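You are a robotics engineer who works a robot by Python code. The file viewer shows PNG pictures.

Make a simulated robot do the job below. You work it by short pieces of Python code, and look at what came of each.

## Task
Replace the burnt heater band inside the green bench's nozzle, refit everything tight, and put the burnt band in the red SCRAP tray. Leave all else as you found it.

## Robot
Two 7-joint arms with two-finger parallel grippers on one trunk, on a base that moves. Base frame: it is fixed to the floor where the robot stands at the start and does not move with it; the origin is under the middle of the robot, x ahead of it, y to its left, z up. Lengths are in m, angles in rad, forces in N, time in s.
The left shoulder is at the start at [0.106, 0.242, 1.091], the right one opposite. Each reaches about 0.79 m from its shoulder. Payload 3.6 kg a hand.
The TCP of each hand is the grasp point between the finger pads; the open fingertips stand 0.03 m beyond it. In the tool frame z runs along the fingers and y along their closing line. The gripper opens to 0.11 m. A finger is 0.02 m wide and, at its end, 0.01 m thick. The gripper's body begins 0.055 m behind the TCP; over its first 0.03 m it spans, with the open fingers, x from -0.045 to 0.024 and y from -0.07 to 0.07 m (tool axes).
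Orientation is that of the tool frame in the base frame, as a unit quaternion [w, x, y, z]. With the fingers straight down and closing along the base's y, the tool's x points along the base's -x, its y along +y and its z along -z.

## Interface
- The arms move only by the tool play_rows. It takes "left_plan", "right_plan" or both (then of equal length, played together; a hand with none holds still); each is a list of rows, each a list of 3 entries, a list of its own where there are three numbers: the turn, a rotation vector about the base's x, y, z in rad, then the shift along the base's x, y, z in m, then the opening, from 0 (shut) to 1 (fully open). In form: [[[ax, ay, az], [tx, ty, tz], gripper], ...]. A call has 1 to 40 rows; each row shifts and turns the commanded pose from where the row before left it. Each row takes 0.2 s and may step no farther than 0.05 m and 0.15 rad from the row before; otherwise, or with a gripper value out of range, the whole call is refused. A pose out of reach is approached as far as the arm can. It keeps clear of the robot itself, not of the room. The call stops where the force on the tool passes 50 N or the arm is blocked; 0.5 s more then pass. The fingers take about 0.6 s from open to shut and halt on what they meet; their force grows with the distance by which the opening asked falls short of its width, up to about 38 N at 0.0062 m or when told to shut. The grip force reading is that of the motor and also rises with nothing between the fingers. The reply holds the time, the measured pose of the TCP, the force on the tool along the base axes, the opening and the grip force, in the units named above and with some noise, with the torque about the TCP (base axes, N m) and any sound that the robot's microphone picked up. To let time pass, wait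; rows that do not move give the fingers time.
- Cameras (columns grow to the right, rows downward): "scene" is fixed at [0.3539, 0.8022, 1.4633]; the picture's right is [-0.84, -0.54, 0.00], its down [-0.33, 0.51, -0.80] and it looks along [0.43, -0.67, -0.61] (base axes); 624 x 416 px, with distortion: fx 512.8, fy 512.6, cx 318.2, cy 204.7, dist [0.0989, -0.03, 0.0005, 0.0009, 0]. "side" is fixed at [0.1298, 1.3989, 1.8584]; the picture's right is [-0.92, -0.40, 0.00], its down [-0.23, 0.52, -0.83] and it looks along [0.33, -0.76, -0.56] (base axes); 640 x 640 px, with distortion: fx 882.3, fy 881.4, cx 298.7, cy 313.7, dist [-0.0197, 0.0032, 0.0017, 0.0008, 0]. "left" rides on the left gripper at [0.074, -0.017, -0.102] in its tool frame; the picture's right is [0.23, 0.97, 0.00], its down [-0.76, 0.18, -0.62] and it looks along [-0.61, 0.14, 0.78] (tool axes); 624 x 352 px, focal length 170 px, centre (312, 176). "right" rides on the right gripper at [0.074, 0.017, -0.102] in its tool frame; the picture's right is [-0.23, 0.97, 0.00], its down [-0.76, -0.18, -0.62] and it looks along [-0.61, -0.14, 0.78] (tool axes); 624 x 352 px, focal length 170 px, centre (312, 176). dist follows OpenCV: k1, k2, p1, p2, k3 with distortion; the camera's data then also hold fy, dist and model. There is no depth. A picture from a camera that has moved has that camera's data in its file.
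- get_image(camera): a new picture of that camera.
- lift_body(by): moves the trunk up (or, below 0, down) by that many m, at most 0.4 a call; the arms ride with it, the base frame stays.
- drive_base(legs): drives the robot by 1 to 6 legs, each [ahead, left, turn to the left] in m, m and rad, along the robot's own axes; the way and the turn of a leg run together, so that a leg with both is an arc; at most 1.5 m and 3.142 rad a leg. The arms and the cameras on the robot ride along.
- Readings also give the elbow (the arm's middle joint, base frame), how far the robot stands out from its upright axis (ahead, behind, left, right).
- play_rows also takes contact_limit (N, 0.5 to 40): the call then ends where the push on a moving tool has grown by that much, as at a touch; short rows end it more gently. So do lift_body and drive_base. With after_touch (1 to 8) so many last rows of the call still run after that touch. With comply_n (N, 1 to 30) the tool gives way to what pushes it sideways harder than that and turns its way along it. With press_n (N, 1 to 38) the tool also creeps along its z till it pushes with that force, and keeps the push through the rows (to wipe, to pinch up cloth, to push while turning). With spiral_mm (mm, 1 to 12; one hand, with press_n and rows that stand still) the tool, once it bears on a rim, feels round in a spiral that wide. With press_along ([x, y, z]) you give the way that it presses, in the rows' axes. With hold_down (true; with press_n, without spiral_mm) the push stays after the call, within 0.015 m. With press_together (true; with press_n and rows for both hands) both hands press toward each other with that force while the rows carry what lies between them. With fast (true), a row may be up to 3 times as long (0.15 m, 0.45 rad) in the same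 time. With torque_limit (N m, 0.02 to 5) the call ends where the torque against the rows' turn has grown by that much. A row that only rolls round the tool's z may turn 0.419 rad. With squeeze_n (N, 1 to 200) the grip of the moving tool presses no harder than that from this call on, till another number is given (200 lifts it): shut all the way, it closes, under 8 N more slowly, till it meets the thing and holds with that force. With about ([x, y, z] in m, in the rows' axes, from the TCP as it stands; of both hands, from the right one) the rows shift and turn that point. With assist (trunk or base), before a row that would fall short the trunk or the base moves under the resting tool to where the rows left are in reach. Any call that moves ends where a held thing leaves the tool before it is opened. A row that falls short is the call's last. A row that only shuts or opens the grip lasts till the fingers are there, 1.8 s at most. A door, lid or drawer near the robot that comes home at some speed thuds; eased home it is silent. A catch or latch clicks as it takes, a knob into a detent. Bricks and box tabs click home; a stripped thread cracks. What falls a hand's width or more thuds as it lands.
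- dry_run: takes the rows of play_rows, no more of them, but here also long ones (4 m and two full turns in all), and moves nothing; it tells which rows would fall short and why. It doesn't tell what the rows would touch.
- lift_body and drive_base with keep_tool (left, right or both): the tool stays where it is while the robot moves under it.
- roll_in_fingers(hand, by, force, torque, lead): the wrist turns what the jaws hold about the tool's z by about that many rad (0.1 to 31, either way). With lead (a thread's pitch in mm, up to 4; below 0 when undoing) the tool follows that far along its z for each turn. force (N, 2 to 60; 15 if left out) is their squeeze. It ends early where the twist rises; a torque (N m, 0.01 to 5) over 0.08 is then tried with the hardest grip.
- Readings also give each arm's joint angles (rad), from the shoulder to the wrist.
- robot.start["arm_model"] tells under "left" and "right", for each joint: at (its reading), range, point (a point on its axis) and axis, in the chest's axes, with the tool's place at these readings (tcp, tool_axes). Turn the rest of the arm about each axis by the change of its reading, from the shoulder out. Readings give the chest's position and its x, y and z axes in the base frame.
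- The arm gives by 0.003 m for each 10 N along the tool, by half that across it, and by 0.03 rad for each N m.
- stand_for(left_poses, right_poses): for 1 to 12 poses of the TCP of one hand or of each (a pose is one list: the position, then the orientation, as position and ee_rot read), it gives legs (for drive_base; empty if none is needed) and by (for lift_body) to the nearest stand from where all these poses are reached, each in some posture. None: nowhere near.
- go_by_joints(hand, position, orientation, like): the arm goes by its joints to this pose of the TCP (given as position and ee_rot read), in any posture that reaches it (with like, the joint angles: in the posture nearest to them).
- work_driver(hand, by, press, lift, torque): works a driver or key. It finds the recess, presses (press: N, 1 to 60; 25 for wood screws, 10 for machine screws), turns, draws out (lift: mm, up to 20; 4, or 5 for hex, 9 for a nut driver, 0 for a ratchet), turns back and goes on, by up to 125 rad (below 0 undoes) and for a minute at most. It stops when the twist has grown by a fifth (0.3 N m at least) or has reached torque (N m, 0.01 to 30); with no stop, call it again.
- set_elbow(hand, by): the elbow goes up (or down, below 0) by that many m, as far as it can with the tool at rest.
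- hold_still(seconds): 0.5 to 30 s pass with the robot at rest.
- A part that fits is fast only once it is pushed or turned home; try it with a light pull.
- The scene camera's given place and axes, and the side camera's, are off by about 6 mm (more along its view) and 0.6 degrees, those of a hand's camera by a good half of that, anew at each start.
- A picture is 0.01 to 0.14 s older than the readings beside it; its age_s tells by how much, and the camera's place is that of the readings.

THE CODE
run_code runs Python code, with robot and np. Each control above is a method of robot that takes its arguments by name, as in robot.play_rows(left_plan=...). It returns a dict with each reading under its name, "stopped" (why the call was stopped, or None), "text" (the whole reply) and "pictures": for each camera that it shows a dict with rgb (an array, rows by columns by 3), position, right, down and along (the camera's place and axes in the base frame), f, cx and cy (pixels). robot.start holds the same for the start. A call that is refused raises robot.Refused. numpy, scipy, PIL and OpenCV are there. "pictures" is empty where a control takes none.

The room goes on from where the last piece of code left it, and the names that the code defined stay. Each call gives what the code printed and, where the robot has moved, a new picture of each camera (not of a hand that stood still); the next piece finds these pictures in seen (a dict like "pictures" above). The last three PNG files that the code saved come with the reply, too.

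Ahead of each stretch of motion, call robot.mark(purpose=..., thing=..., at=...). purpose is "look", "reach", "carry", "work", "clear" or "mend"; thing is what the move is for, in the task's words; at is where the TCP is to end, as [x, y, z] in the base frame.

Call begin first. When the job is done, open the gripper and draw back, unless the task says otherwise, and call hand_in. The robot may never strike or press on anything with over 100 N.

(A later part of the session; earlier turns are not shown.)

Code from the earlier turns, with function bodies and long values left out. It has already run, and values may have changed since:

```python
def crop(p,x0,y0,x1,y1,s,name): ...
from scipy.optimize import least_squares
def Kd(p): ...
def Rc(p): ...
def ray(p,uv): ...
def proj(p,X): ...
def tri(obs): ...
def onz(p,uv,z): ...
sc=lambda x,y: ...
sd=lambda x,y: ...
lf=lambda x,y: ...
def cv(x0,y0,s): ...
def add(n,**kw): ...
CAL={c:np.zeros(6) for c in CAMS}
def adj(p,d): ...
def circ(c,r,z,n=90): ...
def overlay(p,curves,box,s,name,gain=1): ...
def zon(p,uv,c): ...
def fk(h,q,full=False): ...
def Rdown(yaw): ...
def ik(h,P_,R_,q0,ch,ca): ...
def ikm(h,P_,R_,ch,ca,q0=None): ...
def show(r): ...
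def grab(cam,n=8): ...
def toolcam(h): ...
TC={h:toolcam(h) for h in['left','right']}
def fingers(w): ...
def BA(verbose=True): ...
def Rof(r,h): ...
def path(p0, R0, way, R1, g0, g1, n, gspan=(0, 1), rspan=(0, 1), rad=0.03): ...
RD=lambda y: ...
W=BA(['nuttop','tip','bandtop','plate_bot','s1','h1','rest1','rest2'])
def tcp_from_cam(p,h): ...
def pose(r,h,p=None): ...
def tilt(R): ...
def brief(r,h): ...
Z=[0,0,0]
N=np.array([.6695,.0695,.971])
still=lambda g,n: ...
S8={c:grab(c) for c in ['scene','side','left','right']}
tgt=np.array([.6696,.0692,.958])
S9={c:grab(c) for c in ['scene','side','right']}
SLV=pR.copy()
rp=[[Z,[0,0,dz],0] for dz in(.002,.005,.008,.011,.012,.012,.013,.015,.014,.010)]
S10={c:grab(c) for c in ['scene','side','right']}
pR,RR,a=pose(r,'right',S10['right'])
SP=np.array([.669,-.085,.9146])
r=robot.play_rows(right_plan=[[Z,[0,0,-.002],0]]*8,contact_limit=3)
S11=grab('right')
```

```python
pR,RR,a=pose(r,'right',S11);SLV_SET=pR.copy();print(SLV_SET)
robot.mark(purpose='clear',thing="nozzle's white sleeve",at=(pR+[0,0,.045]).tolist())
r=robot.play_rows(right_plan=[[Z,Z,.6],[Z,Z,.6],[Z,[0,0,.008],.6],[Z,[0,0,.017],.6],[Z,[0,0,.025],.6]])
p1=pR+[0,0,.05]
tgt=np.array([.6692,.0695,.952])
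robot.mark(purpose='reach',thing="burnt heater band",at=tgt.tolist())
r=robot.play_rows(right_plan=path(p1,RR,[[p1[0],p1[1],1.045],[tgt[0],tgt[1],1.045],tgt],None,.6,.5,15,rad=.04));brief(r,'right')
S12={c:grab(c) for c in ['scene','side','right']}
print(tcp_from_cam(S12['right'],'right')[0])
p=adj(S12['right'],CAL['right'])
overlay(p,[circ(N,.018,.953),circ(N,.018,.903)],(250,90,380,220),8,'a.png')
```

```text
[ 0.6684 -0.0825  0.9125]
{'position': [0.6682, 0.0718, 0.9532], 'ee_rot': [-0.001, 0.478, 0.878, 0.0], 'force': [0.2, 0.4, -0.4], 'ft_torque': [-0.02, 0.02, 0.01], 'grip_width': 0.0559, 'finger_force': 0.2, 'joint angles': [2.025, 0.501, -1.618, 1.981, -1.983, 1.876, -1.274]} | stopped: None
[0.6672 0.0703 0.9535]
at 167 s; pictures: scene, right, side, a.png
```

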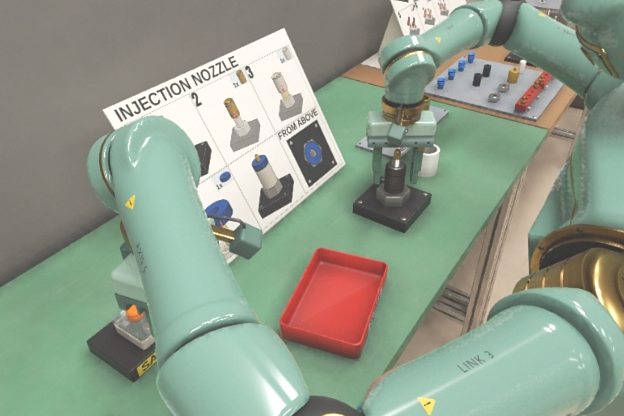

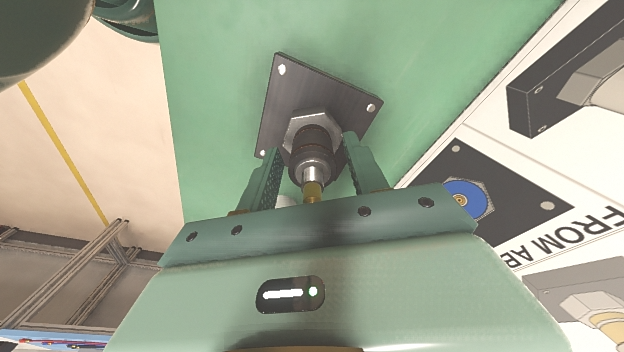

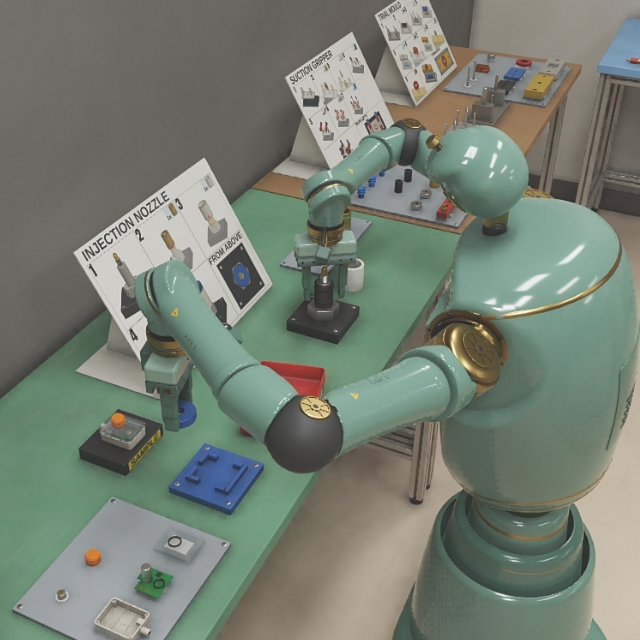

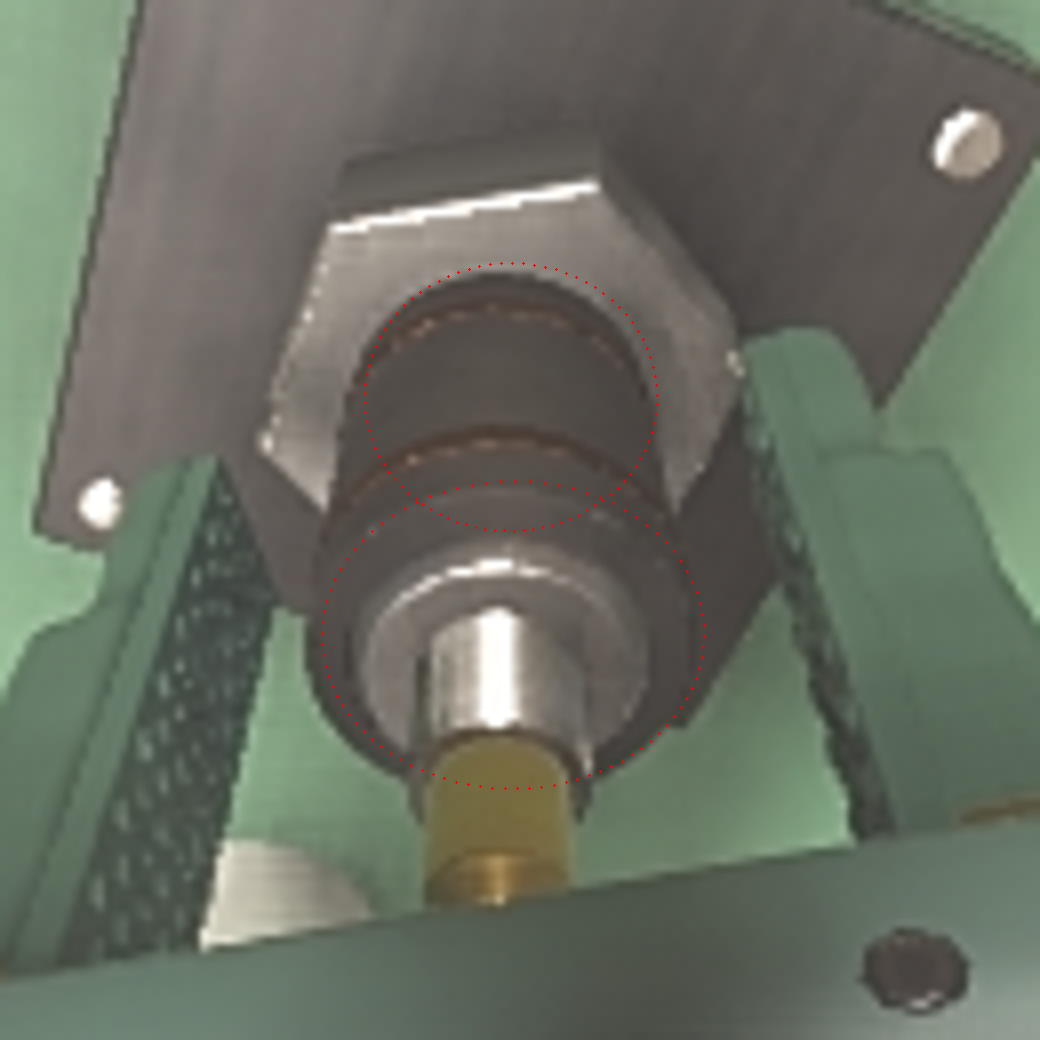

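```python
from scipy import ndimage as ndi
TCR=adj(TC['right'],CAL['right']);TCL=adj(TC['left'],CAL['left'])
def screws(p,h):
    # centroid of the screw heads, found near their predicted place
    q=adj(p,CAL[h]);g=p['rgb'].mean(2);out={}
    S={k:W[k] for k in('s1','s2','s3')};S['s4']=W['s1']+W['s3']-W['s2']
    for k,X in S.items():
        uv=proj(q,X+[.0015,-.0003,0])[0];rad=max(3.,1.0*.0058*170/((X-q['position'])@q['along'])*1.3)
        yy,xx=np.mgrid[:g.shape[0],:g.shape[1]]
        for it in range(5):
            m=np.hypot(xx-uv[0],yy-uv[1])<rad
            if m.sum()<5: break
            bg=np.percentile(g[m],15);w=np.clip((g-bg-8)/25,0,1)*m
            if w.sum()<1: break
            uv=np.array([(w*xx).sum(),(w*yy).sum()])/w.sum()
        out[k]=uv
    return out,S
def relpose(p,h,keys=('s2','s3','s1')):
    o,S=screws(p,h);q=adj(p,CAL[h])
    def f(d):
        return np.r_[np.concatenate([proj(q,S[k]+d)[0]-o[k] for k in keys])/.3,d[2]/.001]
    s=least_squares(f,np.zeros(3),x_scale=.001)
    T,R=tcp_from_cam(p,h)
    return T-s.x,s.fun.round(1),{k:o[k].round(1).tolist() for k in keys}
for nm,p in(('S8',S8['right']),('S9',S9['right']),('S10',S10['right']),('S12',S12['right'])):
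    print(nm,tcp_from_cam(p,'right')[0],*relpose(p,'right',('s3','s2','s1')))
    print(nm,screws(p,'right')[0])
print(onz(TCR,cv(250,90,8)(502,655),0.0),onz(TCR,cv(240,90,7)(505,545),0.0046))
```

```text
S8 [0.6698 0.0686 1.0415] [0.6682 0.0691 1.0406] [-0.2 -0.8  0.8  0.2 -0.7  0.2  0.9] {'s3': [274.4, 122.5], 's2': [290.1, 56.9], 's1': [353.3, 85.5]}
S8 {'s1': array([353.3074,  85.4502]), 's2': array([290.1331,  56.8626]), 's3': array([274.3869, 122.546 ]), 's4': array([324.7683, 138.3089])}
S9 [0.6687 0.0681 0.9579] [0.6678 0.0701 0.9572] [-0.2 -0.5  0.6 -0.6 -0.5  1.   0.7] {'s3': [262.7, 150.1], 's2': [281.2, 66.3], 's1': [368.9, 104.1]}
S9 {'s1': array([368.9407, 104.1089]), 's2': array([281.2141,  66.3419]), 's3': array([262.6611, 150.0797]), 's4': array([326.7248, 169.6577])}
S10 [0.6691 0.0678 1.0608] [0.6689 0.0696 1.0608] [-0.7 -0.3  0.7 -0.3 -0.2  0.7 -0. ] {'s3': [276.2, 118.5], 's2': [291.2, 56.9], 's1': [349.9, 83.4]}
S10 {'s1': array([349.9353,  83.433 ]), 's2': array([291.2327,  56.89  ]), 's3': array([276.2391, 118.4902]), 's4': array([326.3918, 135.9397])}
S12 [0.6672 0.0703 0.9535] [0.6672 0.0715 0.9528] [-0.1 -0.1  0.8 -0.6 -0.8  0.6  0.8] {'s3': [262.1, 152.5], 's2': [281.4, 68.6], 's1': [370.4, 107.5]}
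S12 {'s1': array([370.4096, 107.4824]), 's2': array([281.4167,  68.611 ]), 's3': array([262.11  , 152.4722]), 's4': array([321.4256, 175.135 ])}
[-0.0021  0.0004  0.    ] [-0.0016  0.0001  0.0046]
at 167 s; pictures: none, as the robot has not moved
```

```python
robot.mark(purpose='reach',thing="burnt heater band",at=[.669,.069,.953])
r=robot.play_rows(right_plan=[[Z,[.0007,-.0015,0],.42]]+still(0,4),squeeze_n=16);brief(r,'right')
S13={c:grab(c) for c in ['scene','side','right']}
print(tcp_from_cam(S13['right'],'right')[0],relpose(S13['right'],'right'))
crop(S13['right'],250,90,380,220,8,'a.png')
```

```text
{'position': [0.6686, 0.0698, 0.9525], 'ee_rot': [0.0, 0.479, 0.878, 0.001], 'force': [0.4, 0.4, 1.0], 'mean force': [0.66, 0.58, 1.72], 'ft_torque': [0.01, 0.02, 0.01], 'grip_width': 0.0367, 'finger_force': 15.3, 'joint angles': [2.023, 0.506, -1.62, 1.981, -1.983, 1.873, -1.278]} | stopped: None
[0.6699 0.0694 0.9523] (array([0.6682, 0.0699, 0.9522]), array([ 0.9, -0.8, -0.6, -0. , -0.5,  0.9,  0. ]), {'s2': [280.2, 66.5], 's3': [261.2, 151.6], 's1': [370.0, 105.7]})
at 169 s; pictures: scene, right, side, a.png
```

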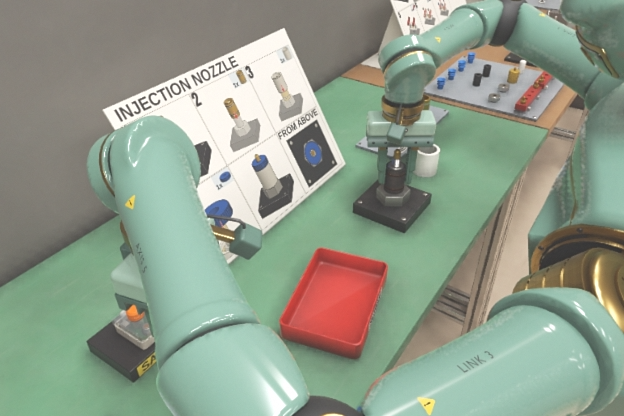

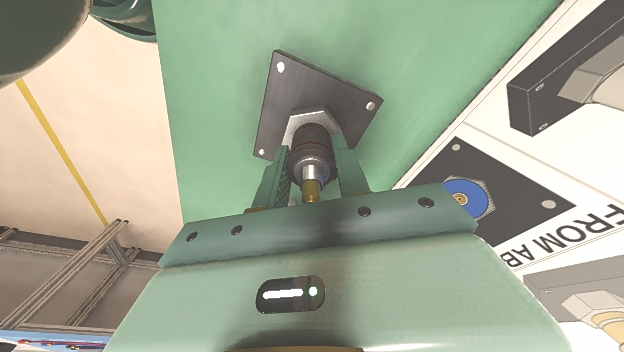

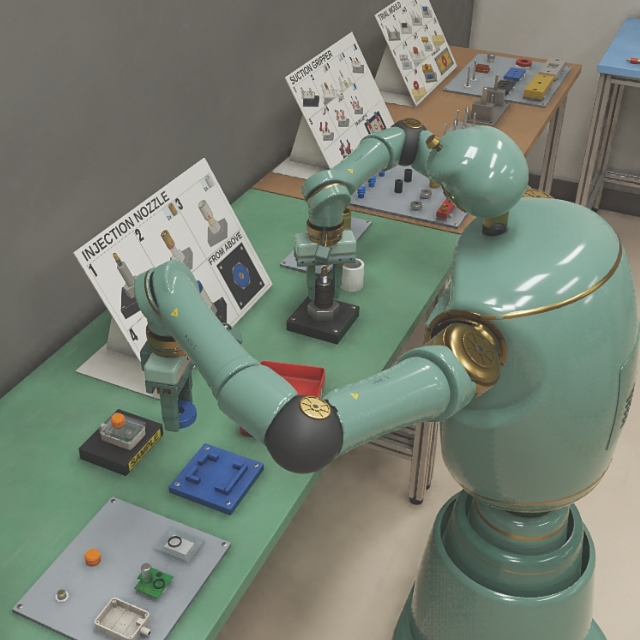

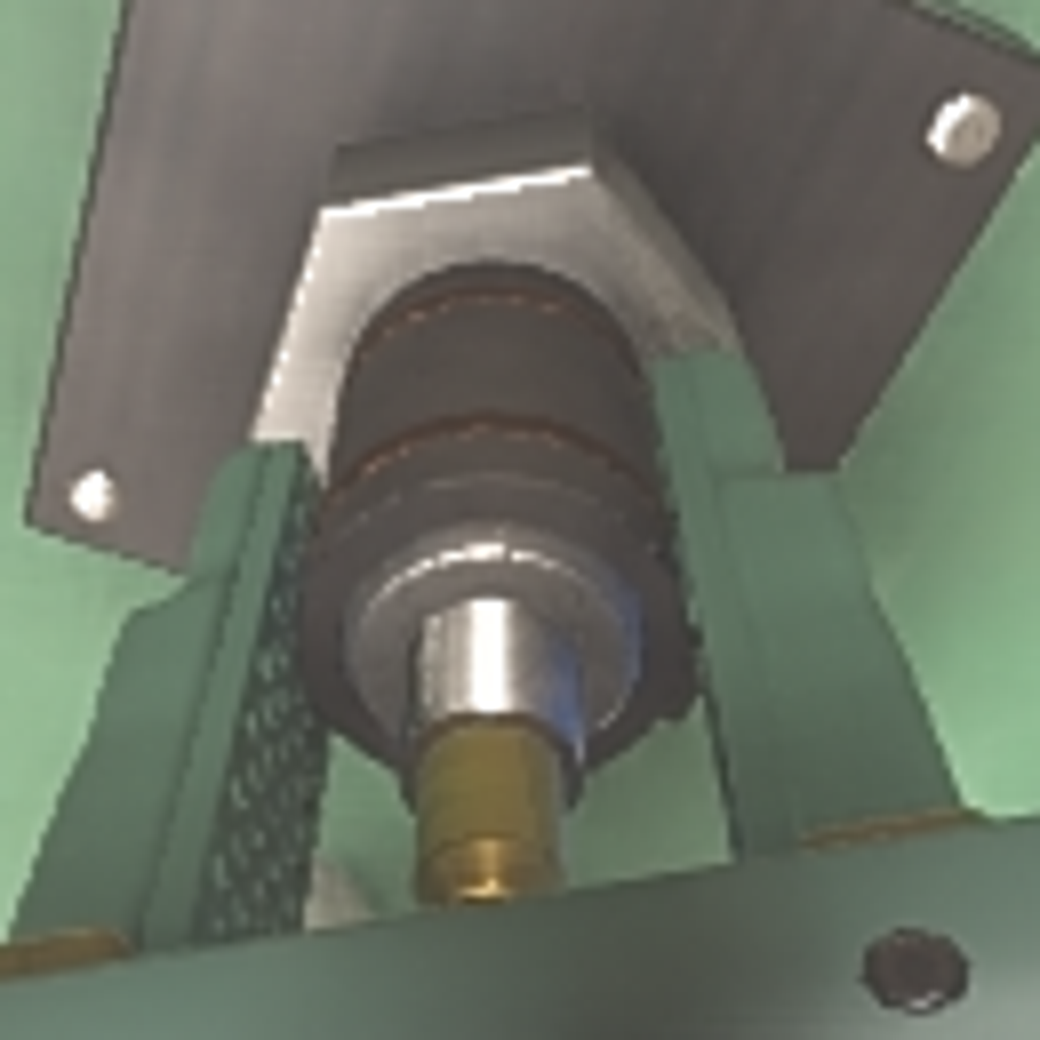

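```python
pR,RR,a=pose(r,'right',S13['right']);BND=pR.copy();print(BND)
robot.mark(purpose='work',thing="burnt heater band",at=(pR+[0,0,.102]).tolist())
rp=[[Z,[0,0,dz],0] for dz in(.002,.005,.008,.011,.012,.012,.013,.015,.014,.010)]
r=robot.play_rows(right_plan=rp);brief(r,'right')
S14={c:grab(c) for c in ['scene','side','right']}
print(tcp_from_cam(S14['right'],'right')[0],relpose(S14['right'],'right'))
crop(S14['right'],250,70,380,220,7,'a.png')
crop(S14['scene'],340,80,450,240,6,'b.png')
pR,RR,a=pose(r,'right',S14['right'])
TP=np.array([.635,.32,.911])
rp=path(pR,RR,[[.64,.27,1.05],[TP[0],TP[1],1.0],TP+[0,0,.009]],None,0,0,14,rad=.05)
print(robot.dry_run(right_plan=rp)['text'])
```

```text
[0.6693 0.0696 0.9524]
{'position': [0.6689, 0.0669, 1.0539], 'ee_rot': [-0.001, 0.479, 0.878, 0.002], 'force': [0.6, -0.1, -0.8], 'ft_torque': [0.01, 0.01, 0.0], 'grip_width': 0.0367, 'finger_force': 14.9, 'joint angles': [2.238, 0.492, -1.553, 1.862, -1.84, 2.047, -1.442]} | stopped: None
[0.6696 0.0656 1.0547] (array([0.669 , 0.0669, 1.0549]), array([ 0.7, -0.6, -0.6, -0. , -0.2,  0.8, -0.2]), {'s2': [291.4, 54.8], 's3': [275.8, 118.0], 's1': [351.5, 82.4]})
every row is in reach
at 172 s; pictures: scene, right, side, a.png, b.png
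```

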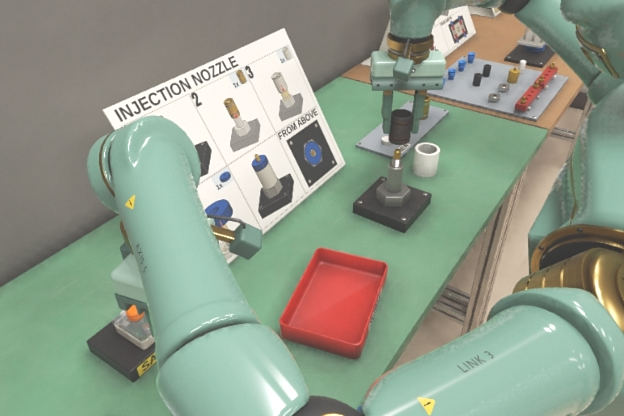

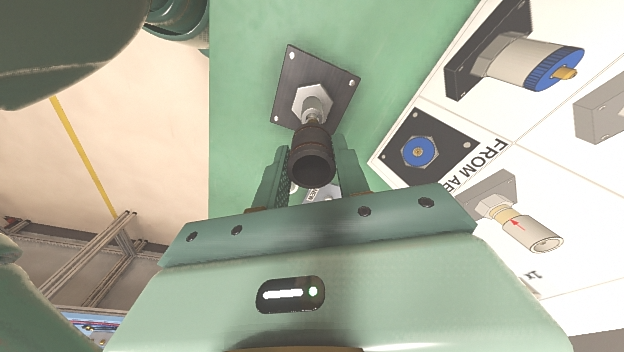

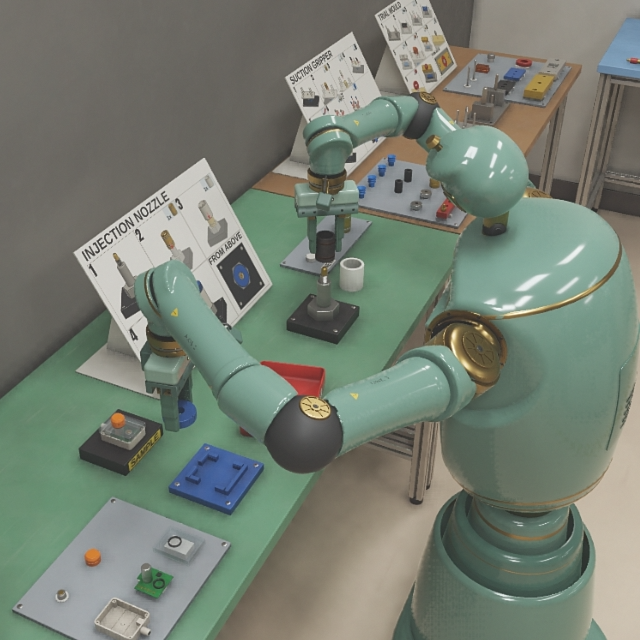

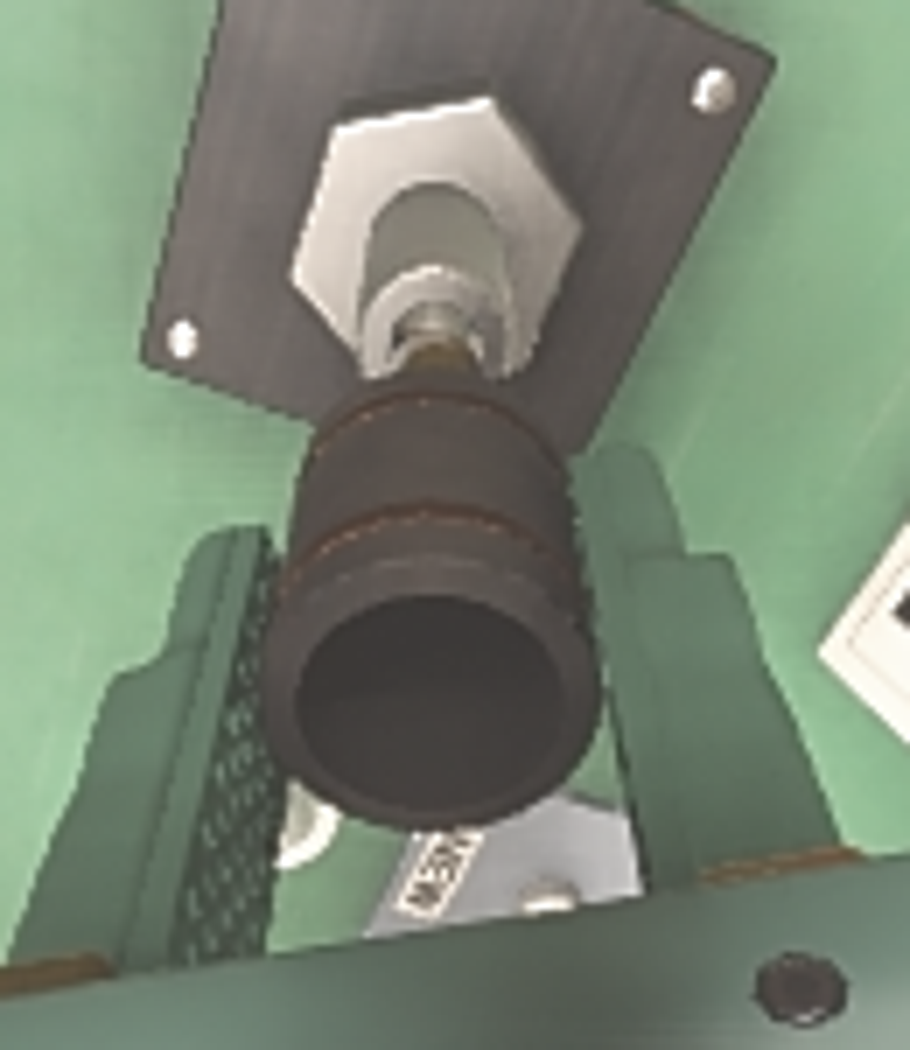

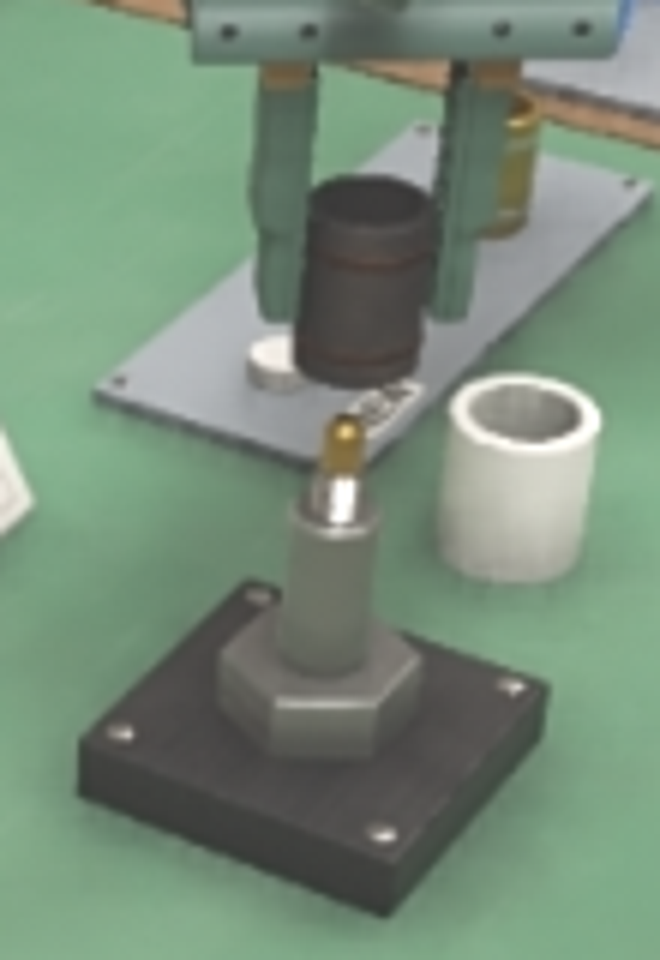

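```python
robot.mark(purpose='carry',thing="burnt heater band to the red SCRAP tray",at=TP.tolist())
r=robot.play_rows(right_plan=rp);brief(r,'right')
if r['stopped'] is None:
    r=robot.play_rows(right_plan=[[Z,[0,0,-.002],0]]*9,contact_limit=3);brief(r,'right')
```

```text
{'position': [0.6367, 0.3214, 0.9185], 'ee_rot': [0.0, 0.479, 0.878, 0.001], 'force': [-0.8, 0.1, -0.8], 'ft_torque': [0.01, 0.03, -0.05], 'grip_width': 0.0367, 'finger_force': 14.6, 'joint angles': [1.972, -0.3, -1.655, 1.314, -1.953, 1.787, -1.103]} | stopped: None
{'position': [0.6351, 0.3222, 0.9105], 'ee_rot': [0.0, 0.479, 0.878, 0.001], 'force': [-0.3, -0.1, -0.4], 'ft_torque': [-0.01, -0.01, 0.0], 'grip_width': 0.0367, 'finger_force': 15.8, 'joint angles': [1.958, -0.305, -1.665, 1.316, -1.958, 1.773, -1.089]} | stopped: stopped in row 7 (right hand): the force on the tool changed by as much as was asked; the commanded pose now lies on the row's line, as far along as the tool got
   > stopped in row 7 (right hand): the force on the tool changed by as much as was asked; the commanded pose now lies on the row's line, as far along as the tool got
at 177 s; pictures: scene, right, side
```

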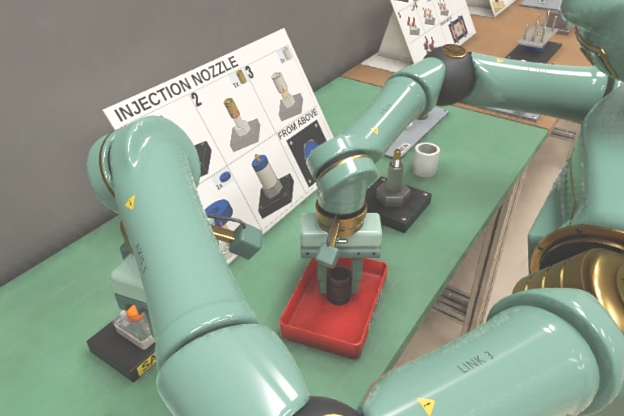

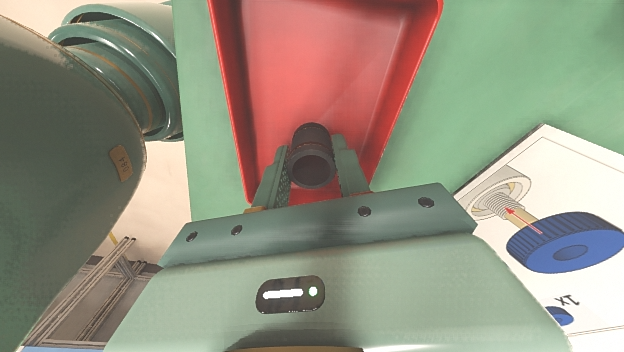

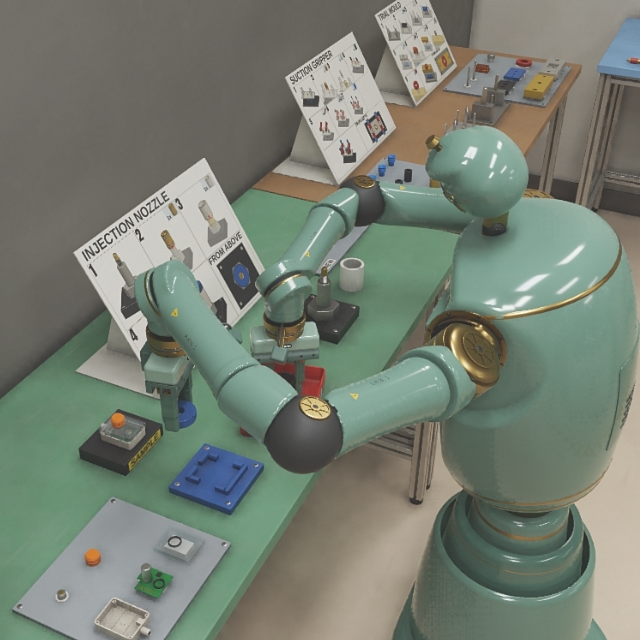

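```python
pR,RR,a=pose(r,'right')
NB=np.array([.7705,-.288,.917])
rp0=[[Z,Z,.48],[Z,Z,.48],[Z,[0,0,.008],.48],[Z,[0,0,.018],.48],[Z,[0,0,.028],.48]]
p1=pR+[0,0,.054]
rp1=path(p1,RR,[[p1[0],p1[1]-.02,1.055],[.72,-.10,1.055],[NB[0],NB[1],1.02],[NB[0],NB[1],.975]],None,.48,.56,22,rad=.07)
print(max(np.linalg.norm(x[1]) for x in rp1))
d=robot.dry_run(right_plan=rp0+rp1)['text'];print(d)
if 'every row' in d:
    robot.mark(purpose='clear',thing="burnt heater band",at=p1.tolist())
    r=robot.play_rows(right_plan=rp0)
    robot.mark(purpose='reach',thing="new heater band",at=[NB[0],NB[1],.975])
    r=robot.play_rows(right_plan=rp1);brief(r,'right')
    S15={c:grab(c) for c in ['scene','side','right']}
    print(tcp_from_cam(S15['right'],'right')[0])
    overlay(adj(S15['right'],CAL['right']),[circ(NB,.0185,.917),circ(NB,.0185,.867)],(260,70,370,180),10,'a.png')
```

```text
0.036910540506277706
every row is in reach
{'position': [0.7696, -0.2878, 0.9723], 'ee_rot': [0.0, 0.479, 0.878, 0.001], 'force': [1.4, -0.6, 0.3], 'ft_torque': [0.04, -0.01, -0.03], 'grip_width': 0.0614, 'finger_force': 0.1, 'joint angles': [2.281, 1.079, -1.983, 1.44, -1.995, 1.946, -2.459]} | stopped: None
[ 0.7701 -0.2888  0.9727]
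at 183 s; pictures: scene, right, side, a.png
```

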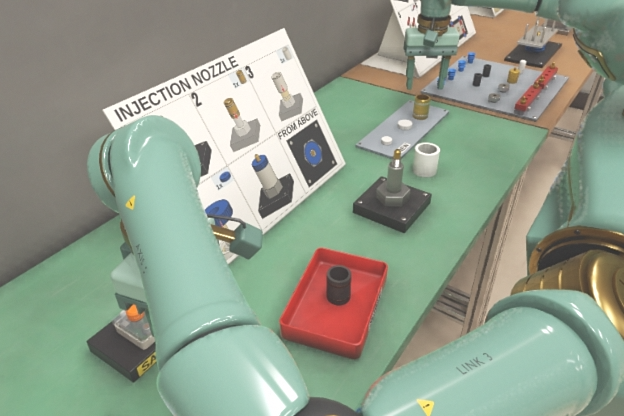

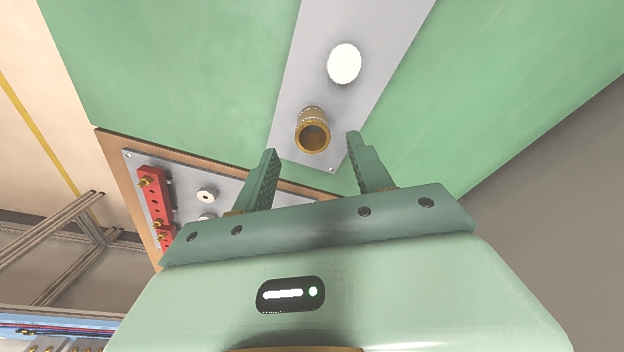

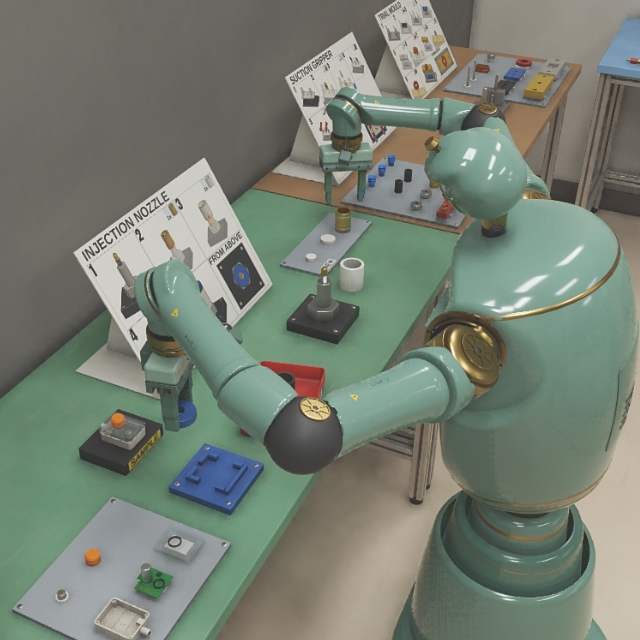

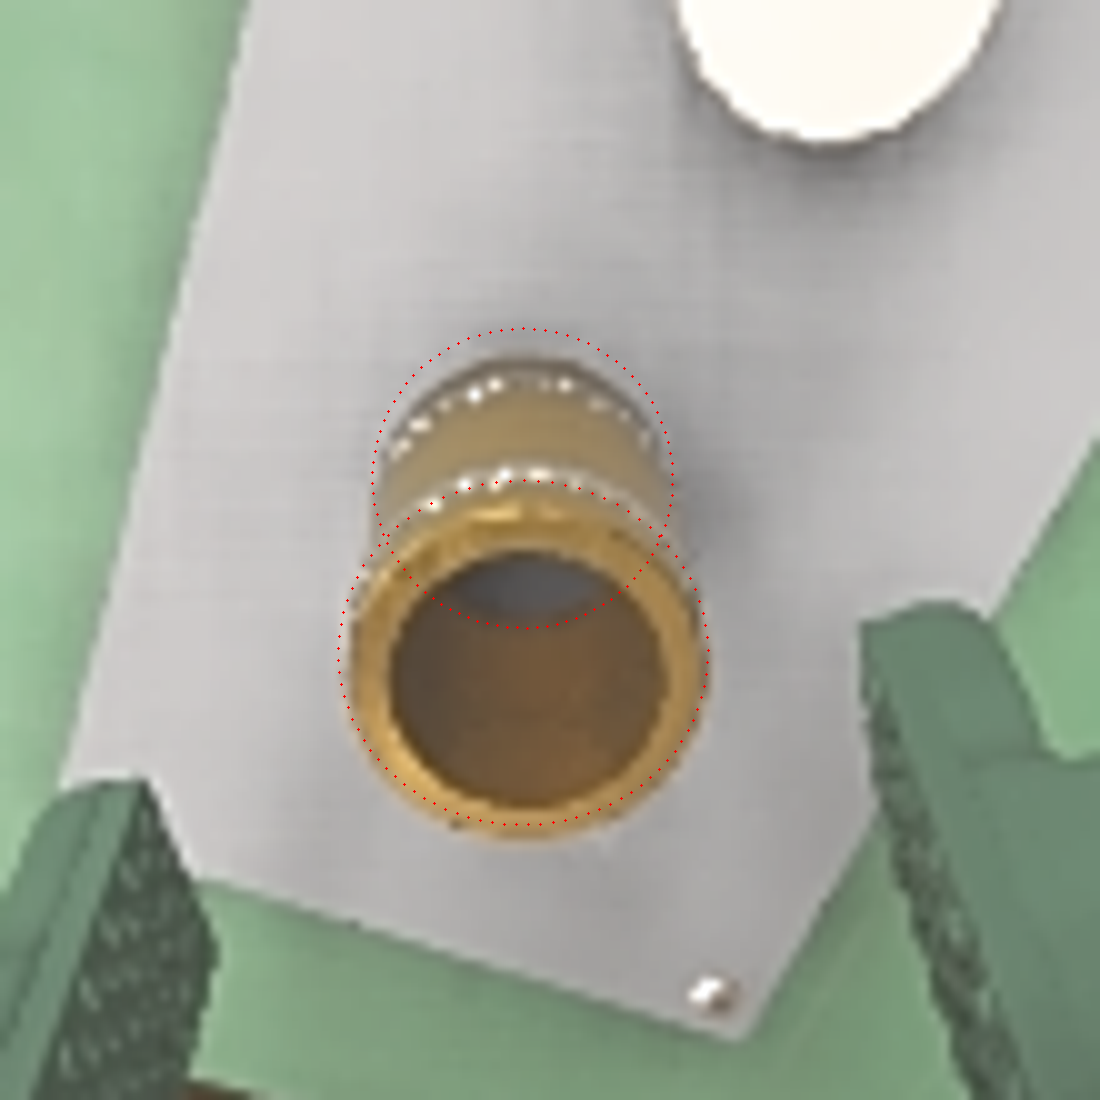

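```python
def fitcirc(p,c0,rad,z,sign=1,span=.002,angs=None,ch=None,n=60):
    # radial edge search round a predicted circle in the plane z; returns centre, radius
    g=p['rgb'].mean(2) if ch is None else ch(p['rgb'])
    c=np.array(c0[:2],float)
    t=np.linspace(0,2*np.pi,n,endpoint=False) if angs is None else angs
    for it in range(4):
        rr=np.linspace(rad-span,rad+span,41);E_=[]
        for a in t:
            X=np.c_[c[0]+rr*np.cos(a),c[1]+rr*np.sin(a),np.full(41,z)];uv=proj(p,X)
            v=ndi.map_coordinates(g,[uv[:,1],uv[:,0]],order=3);dv=np.gradient(ndi.gaussian_filter1d(v,2))*sign
            E_.append(X[np.argmax(dv),:2])
        E_=np.array(E_)
        s=least_squares(lambda x:(np.linalg.norm(E_-x[:2],axis=1)-x[2])/.0002,np.r_[c,rad],loss='soft_l1',x_scale=.001)
        c,rad=s.x[:2],s.x[2]
    return c,rad,float(np.median(np.abs(s.fun))*.0002)
p=adj(S15['right'],CAL['right'])
c0=onz(p,cv(260,70,10)(529,680),.914)
for z_ in(.912,.914,.916): print(z_,fitcirc(p,c0,.014,z_))
# old band's bore in the tool frame, as reference
q=dict(TCR);q['rgb']=S14['right']['rgb']
for z_ in(-.001,0.001): print('old',z_,fitcirc(q,[-.001,0],.014,z_))
q['rgb']=S10['right']['rgb'];print('sleeve',fitcirc(q,[-.001,0],.019,-.002),fitcirc(q,[-.001,0],.025,-.002,-1))
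```

```text
0.912 (array([ 0.7725, -0.2925]), np.float64(0.014573878047712121), 9.590855564795431e-05)
0.914 (array([ 0.7722, -0.2916]), np.float64(0.01439168822225074), 9.777898224749837e-05)
0.916 (array([ 0.7719, -0.2907]), np.float64(0.014216060090442524), 9.99628120709273e-05)
old -0.001 (array([-0.0008, -0.0002]), np.float64(0.01432784724952351), 9.834972698230181e-05)
old 0.001 (array([-0.0022, -0.0006]), np.float64(0.01460942159230468), 9.854769848958479e-05)
sleeve (array([0.0004, 0.0002]), np.float64(0.018796416529602723), 0.00010040124669391873) (array([0.001 , 0.0001]), np.float64(0.02439015822160301), 0.0001624578227938725)
at 183 s; pictures: none, as the robot has not moved
```

```python
T,RR=tcp_from_cam(S15['right'],'right')
tgt=np.array([.7719,-.2907,.914])
robot.mark(purpose='reach',thing="new heater band",at=tgt.tolist())
r=robot.play_rows(right_plan=path(T,RR,[tgt],None,.56,.44,6)+still(0,4),squeeze_n=16);brief(r,'right')
S16=grab('right');print(tcp_from_cam(S16,'right')[0])
q=dict(TCR);q['rgb']=S16['rgb']
for z_ in(-.003,-.002,-.001,0): print('new',z_,fitcirc(q,[0,0],.014,z_))
crop(S16,250,70,380,220,7,'a.png')
```

```text
{'position': [0.7736, -0.2888, 0.9153], 'ee_rot': [-0.002, 0.481, 0.877, 0.0], 'force': [-0.8, -0.7, 1.4], 'mean force': [-0.49, -0.64, 1.62], 'ft_torque': [-0.02, 0.03, -0.03], 'grip_width': 0.0364, 'finger_force': 14.4, 'joint angles': [2.136, 1.089, -1.958, 1.445, -1.969, 1.791, -2.381]} | stopped: None
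[ 0.7747 -0.2903  0.9148]
new -0.003 (array([0.002 , 0.0002]), np.float64(0.013991289604759845), 9.953167070692742e-05)
new -0.002 (array([ 0.0012, -0.    ]), np.float64(0.014139160538384429), 9.912556257678663e-05)
new -0.001 (array([ 0.0005, -0.0002]), np.float64(0.014275628391372242), 9.83994273589155e-05)
new 0 (array([-0.0002, -0.0004]), np.float64(0.014415949506865127), 9.826658284094875e-05)
at 187 s; pictures: scene, right, side, a.png
```

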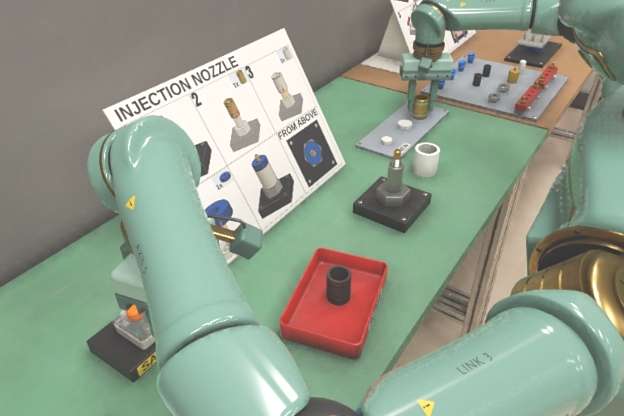

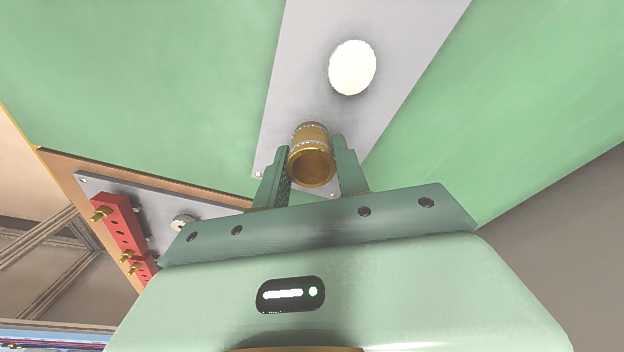

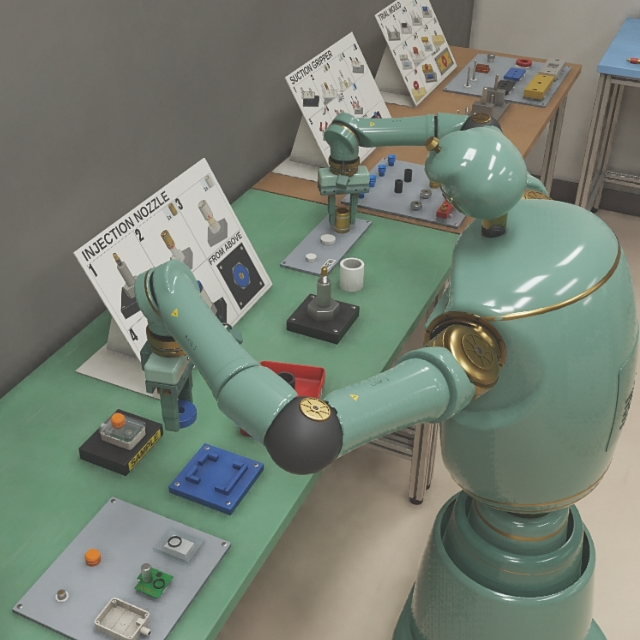

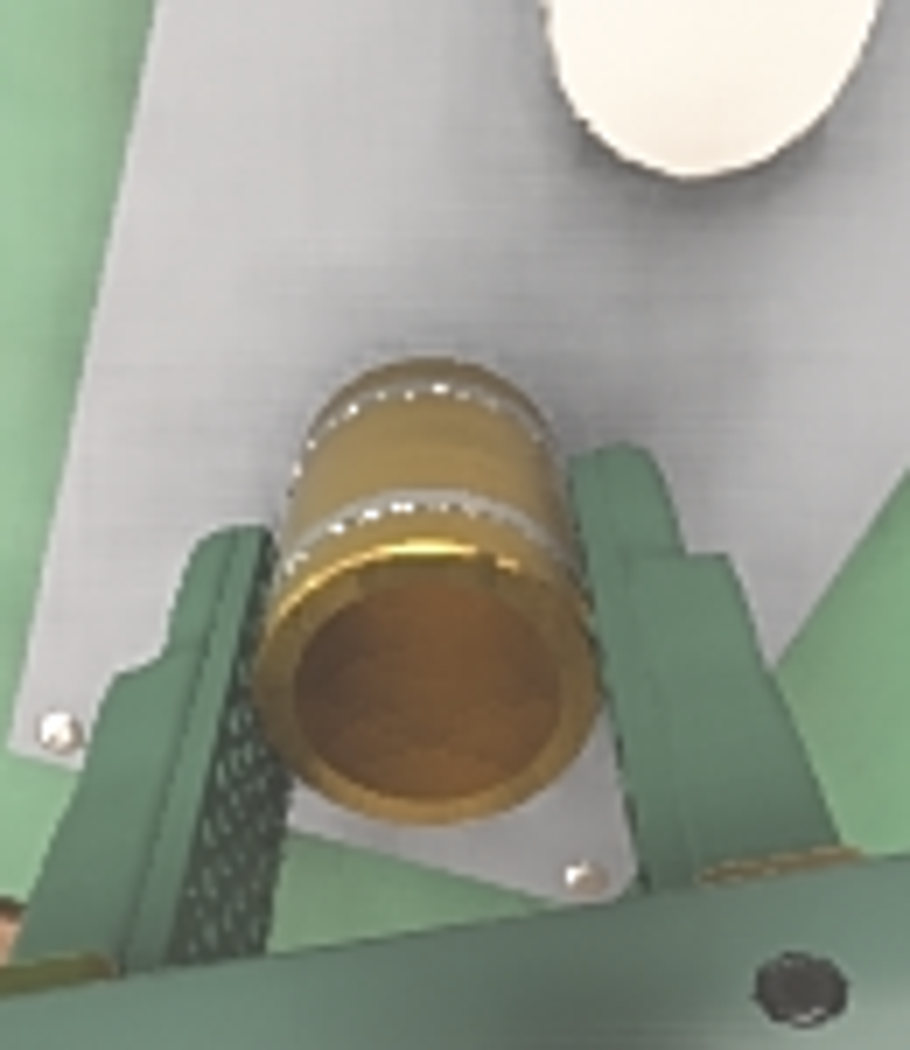

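```python
pR,RR,a=pose(r,'right',S16)
tgt=np.array([.6695,.0685,1.013])
rp=path(pR,RR,[pR+[0,0,.06],[.70,-.06,1.066],[tgt[0],tgt[1],1.066],[tgt[0],tgt[1],1.045]],None,0,0,20,rad=.05)+[[Z,[0,0,dz],0] for dz in(-.008,-.010,-.009,-.005)]
print(np.round(pR+np.cumsum([x[1] for x in rp],0),3)[-10:].tolist())
robot.mark(purpose='carry',thing="new heater band",at=tgt.tolist())
r=robot.play_rows(right_plan=rp);brief(r,'right')
S17={c:grab(c) for c in ['scene','side','right']}
print(tcp_from_cam(S17['right'],'right')[0],relpose(S17['right'],'right'))
q=dict(TCR);q['rgb']=S17['right']['rgb']
print('new',fitcirc(q,[0,0],.014,-.0015))
crop(S17['right'],250,70,380,220,7,'a.png')
crop(S17['scene'],360,110,440,220,9,'b.png')
```

```text
[[0.689, -0.013, 1.066], [0.683, 0.012, 1.066], [0.677, 0.038, 1.065], [0.672, 0.059, 1.06], [0.67, 0.068, 1.05], [0.67, 0.068, 1.045], [0.67, 0.068, 1.037], [0.67, 0.068, 1.027], [0.67, 0.068, 1.018], [0.67, 0.068, 1.013]]
{'position': [0.6677, 0.0681, 1.0121], 'ee_rot': [-0.001, 0.481, 0.877, 0.0], 'force': [0.5, -0.6, -1.0], 'ft_torque': [0.0, -0.03, 0.02], 'grip_width': 0.0364, 'finger_force': 14.1, 'joint angles': [2.154, 0.503, -1.597, 1.932, -1.874, 1.943, -1.346]} | stopped: None
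[0.6676 0.0673 1.0127] (array([0.6666, 0.0686, 1.0122]), array([ 0.8, -0.4, -0.3, -0.2, -0.7,  0.5,  0.5]), {'s2': [289.6, 59.5], 's3': [272.4, 130.1], 's1': [359.2, 90.7]})
new (array([ 0.0009, -0.0001]), np.float64(0.014192393273407376), 0.00010180319793664463)
at 192 s; pictures: scene, right, side, a.png, b.png
```

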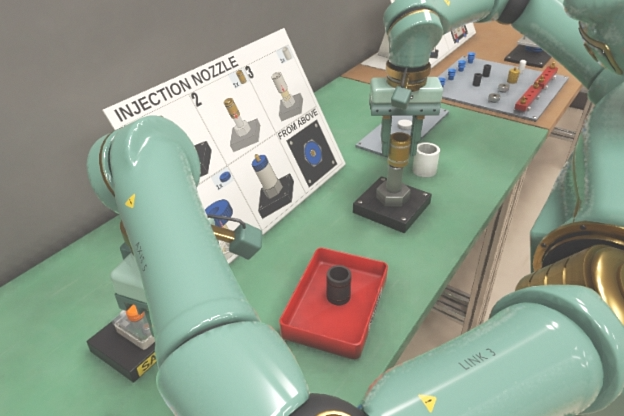

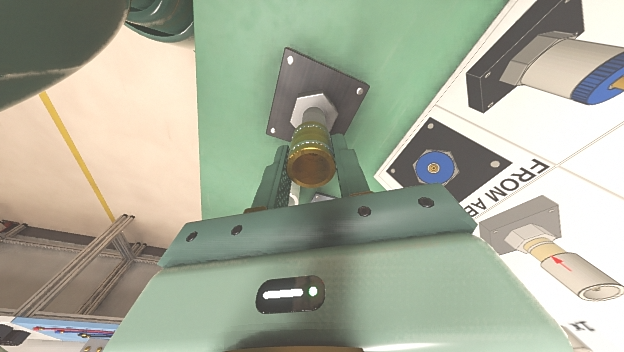

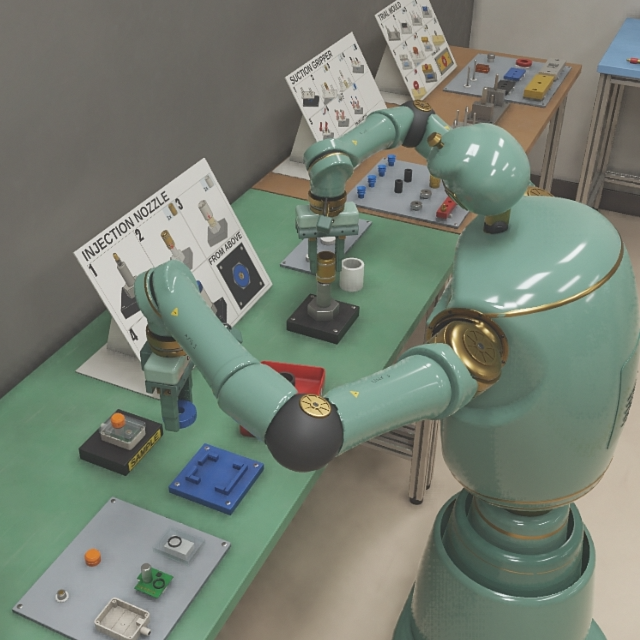

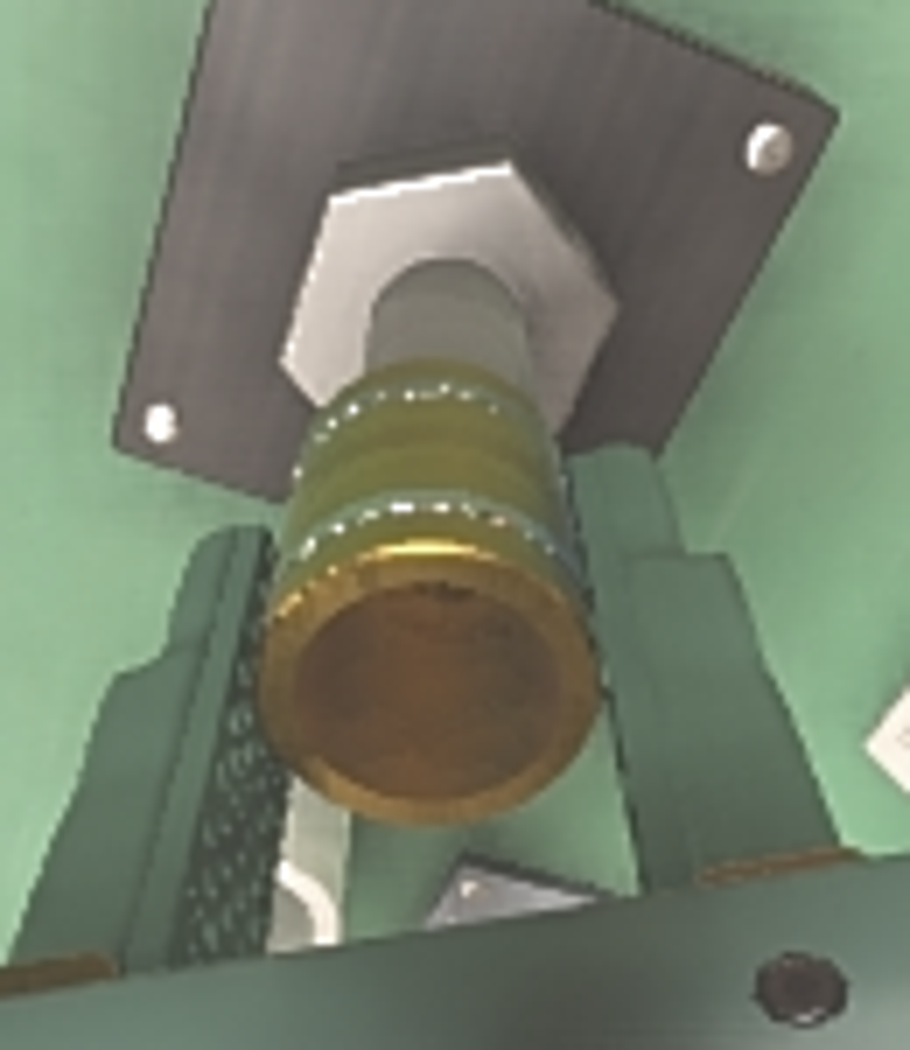

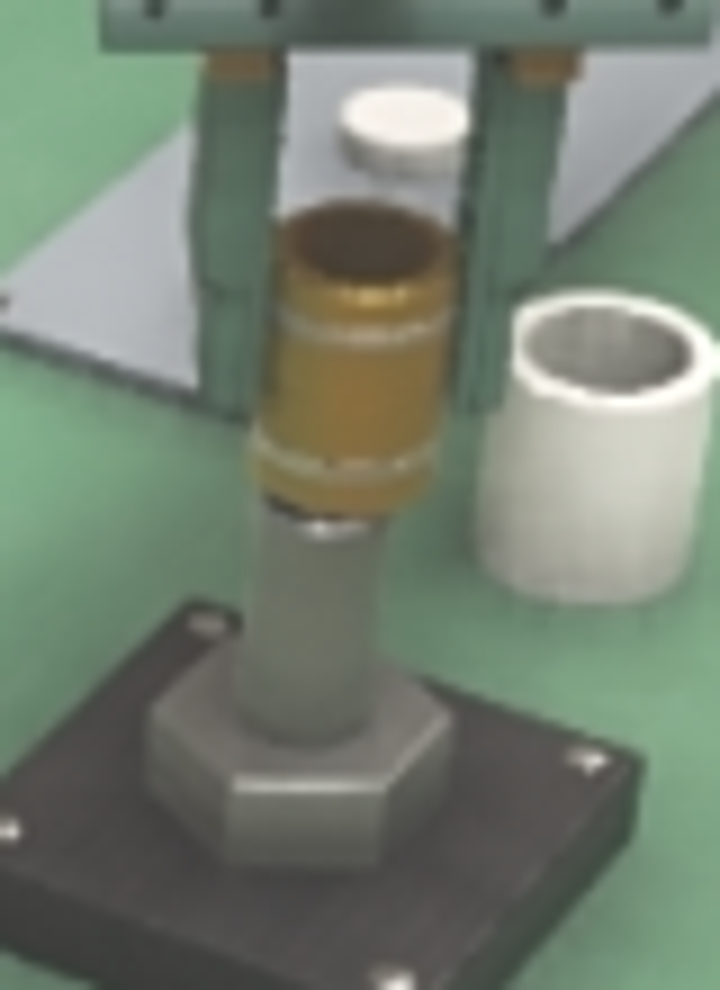

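```python
robot.mark(purpose='carry',thing="new heater band",at=[.6697,.0685,1.008])
r=robot.play_rows(right_plan=[[Z,[.0013,.0003,-.002],0],[Z,[.0009,.0002,-.002],0]]);brief(r,'right')
S18={c:grab(c) for c in ['scene','right']}
print(tcp_from_cam(S18['right'],'right')[0],relpose(S18['right'],'right'))
crop(S18['right'],250,70,380,220,7,'a.png')
crop(S18['scene'],360,110,440,220,9,'b.png')
```

```text
{'position': [0.6682, 0.0677, 1.0082], 'ee_rot': [-0.001, 0.481, 0.877, 0.0], 'force': [-1.1, 0.3, -1.4], 'ft_torque': [0.0, -0.02, -0.01], 'grip_width': 0.0364, 'finger_force': 14.3, 'joint angles': [2.145, 0.501, -1.604, 1.925, -1.881, 1.934, -1.349]} | stopped: None
[0.6697 0.0679 1.0084] (array([0.6697, 0.0687, 1.008 ]), array([ 1.2, -0.5, -0.9, -0.6, -0.6,  0.9,  0.4]), {'s2': [286.5, 58.7], 's3': [269.9, 130.6], 's1': [357.8, 90.5]})
at 193 s; pictures: scene, right, side, a.png, b.png
```

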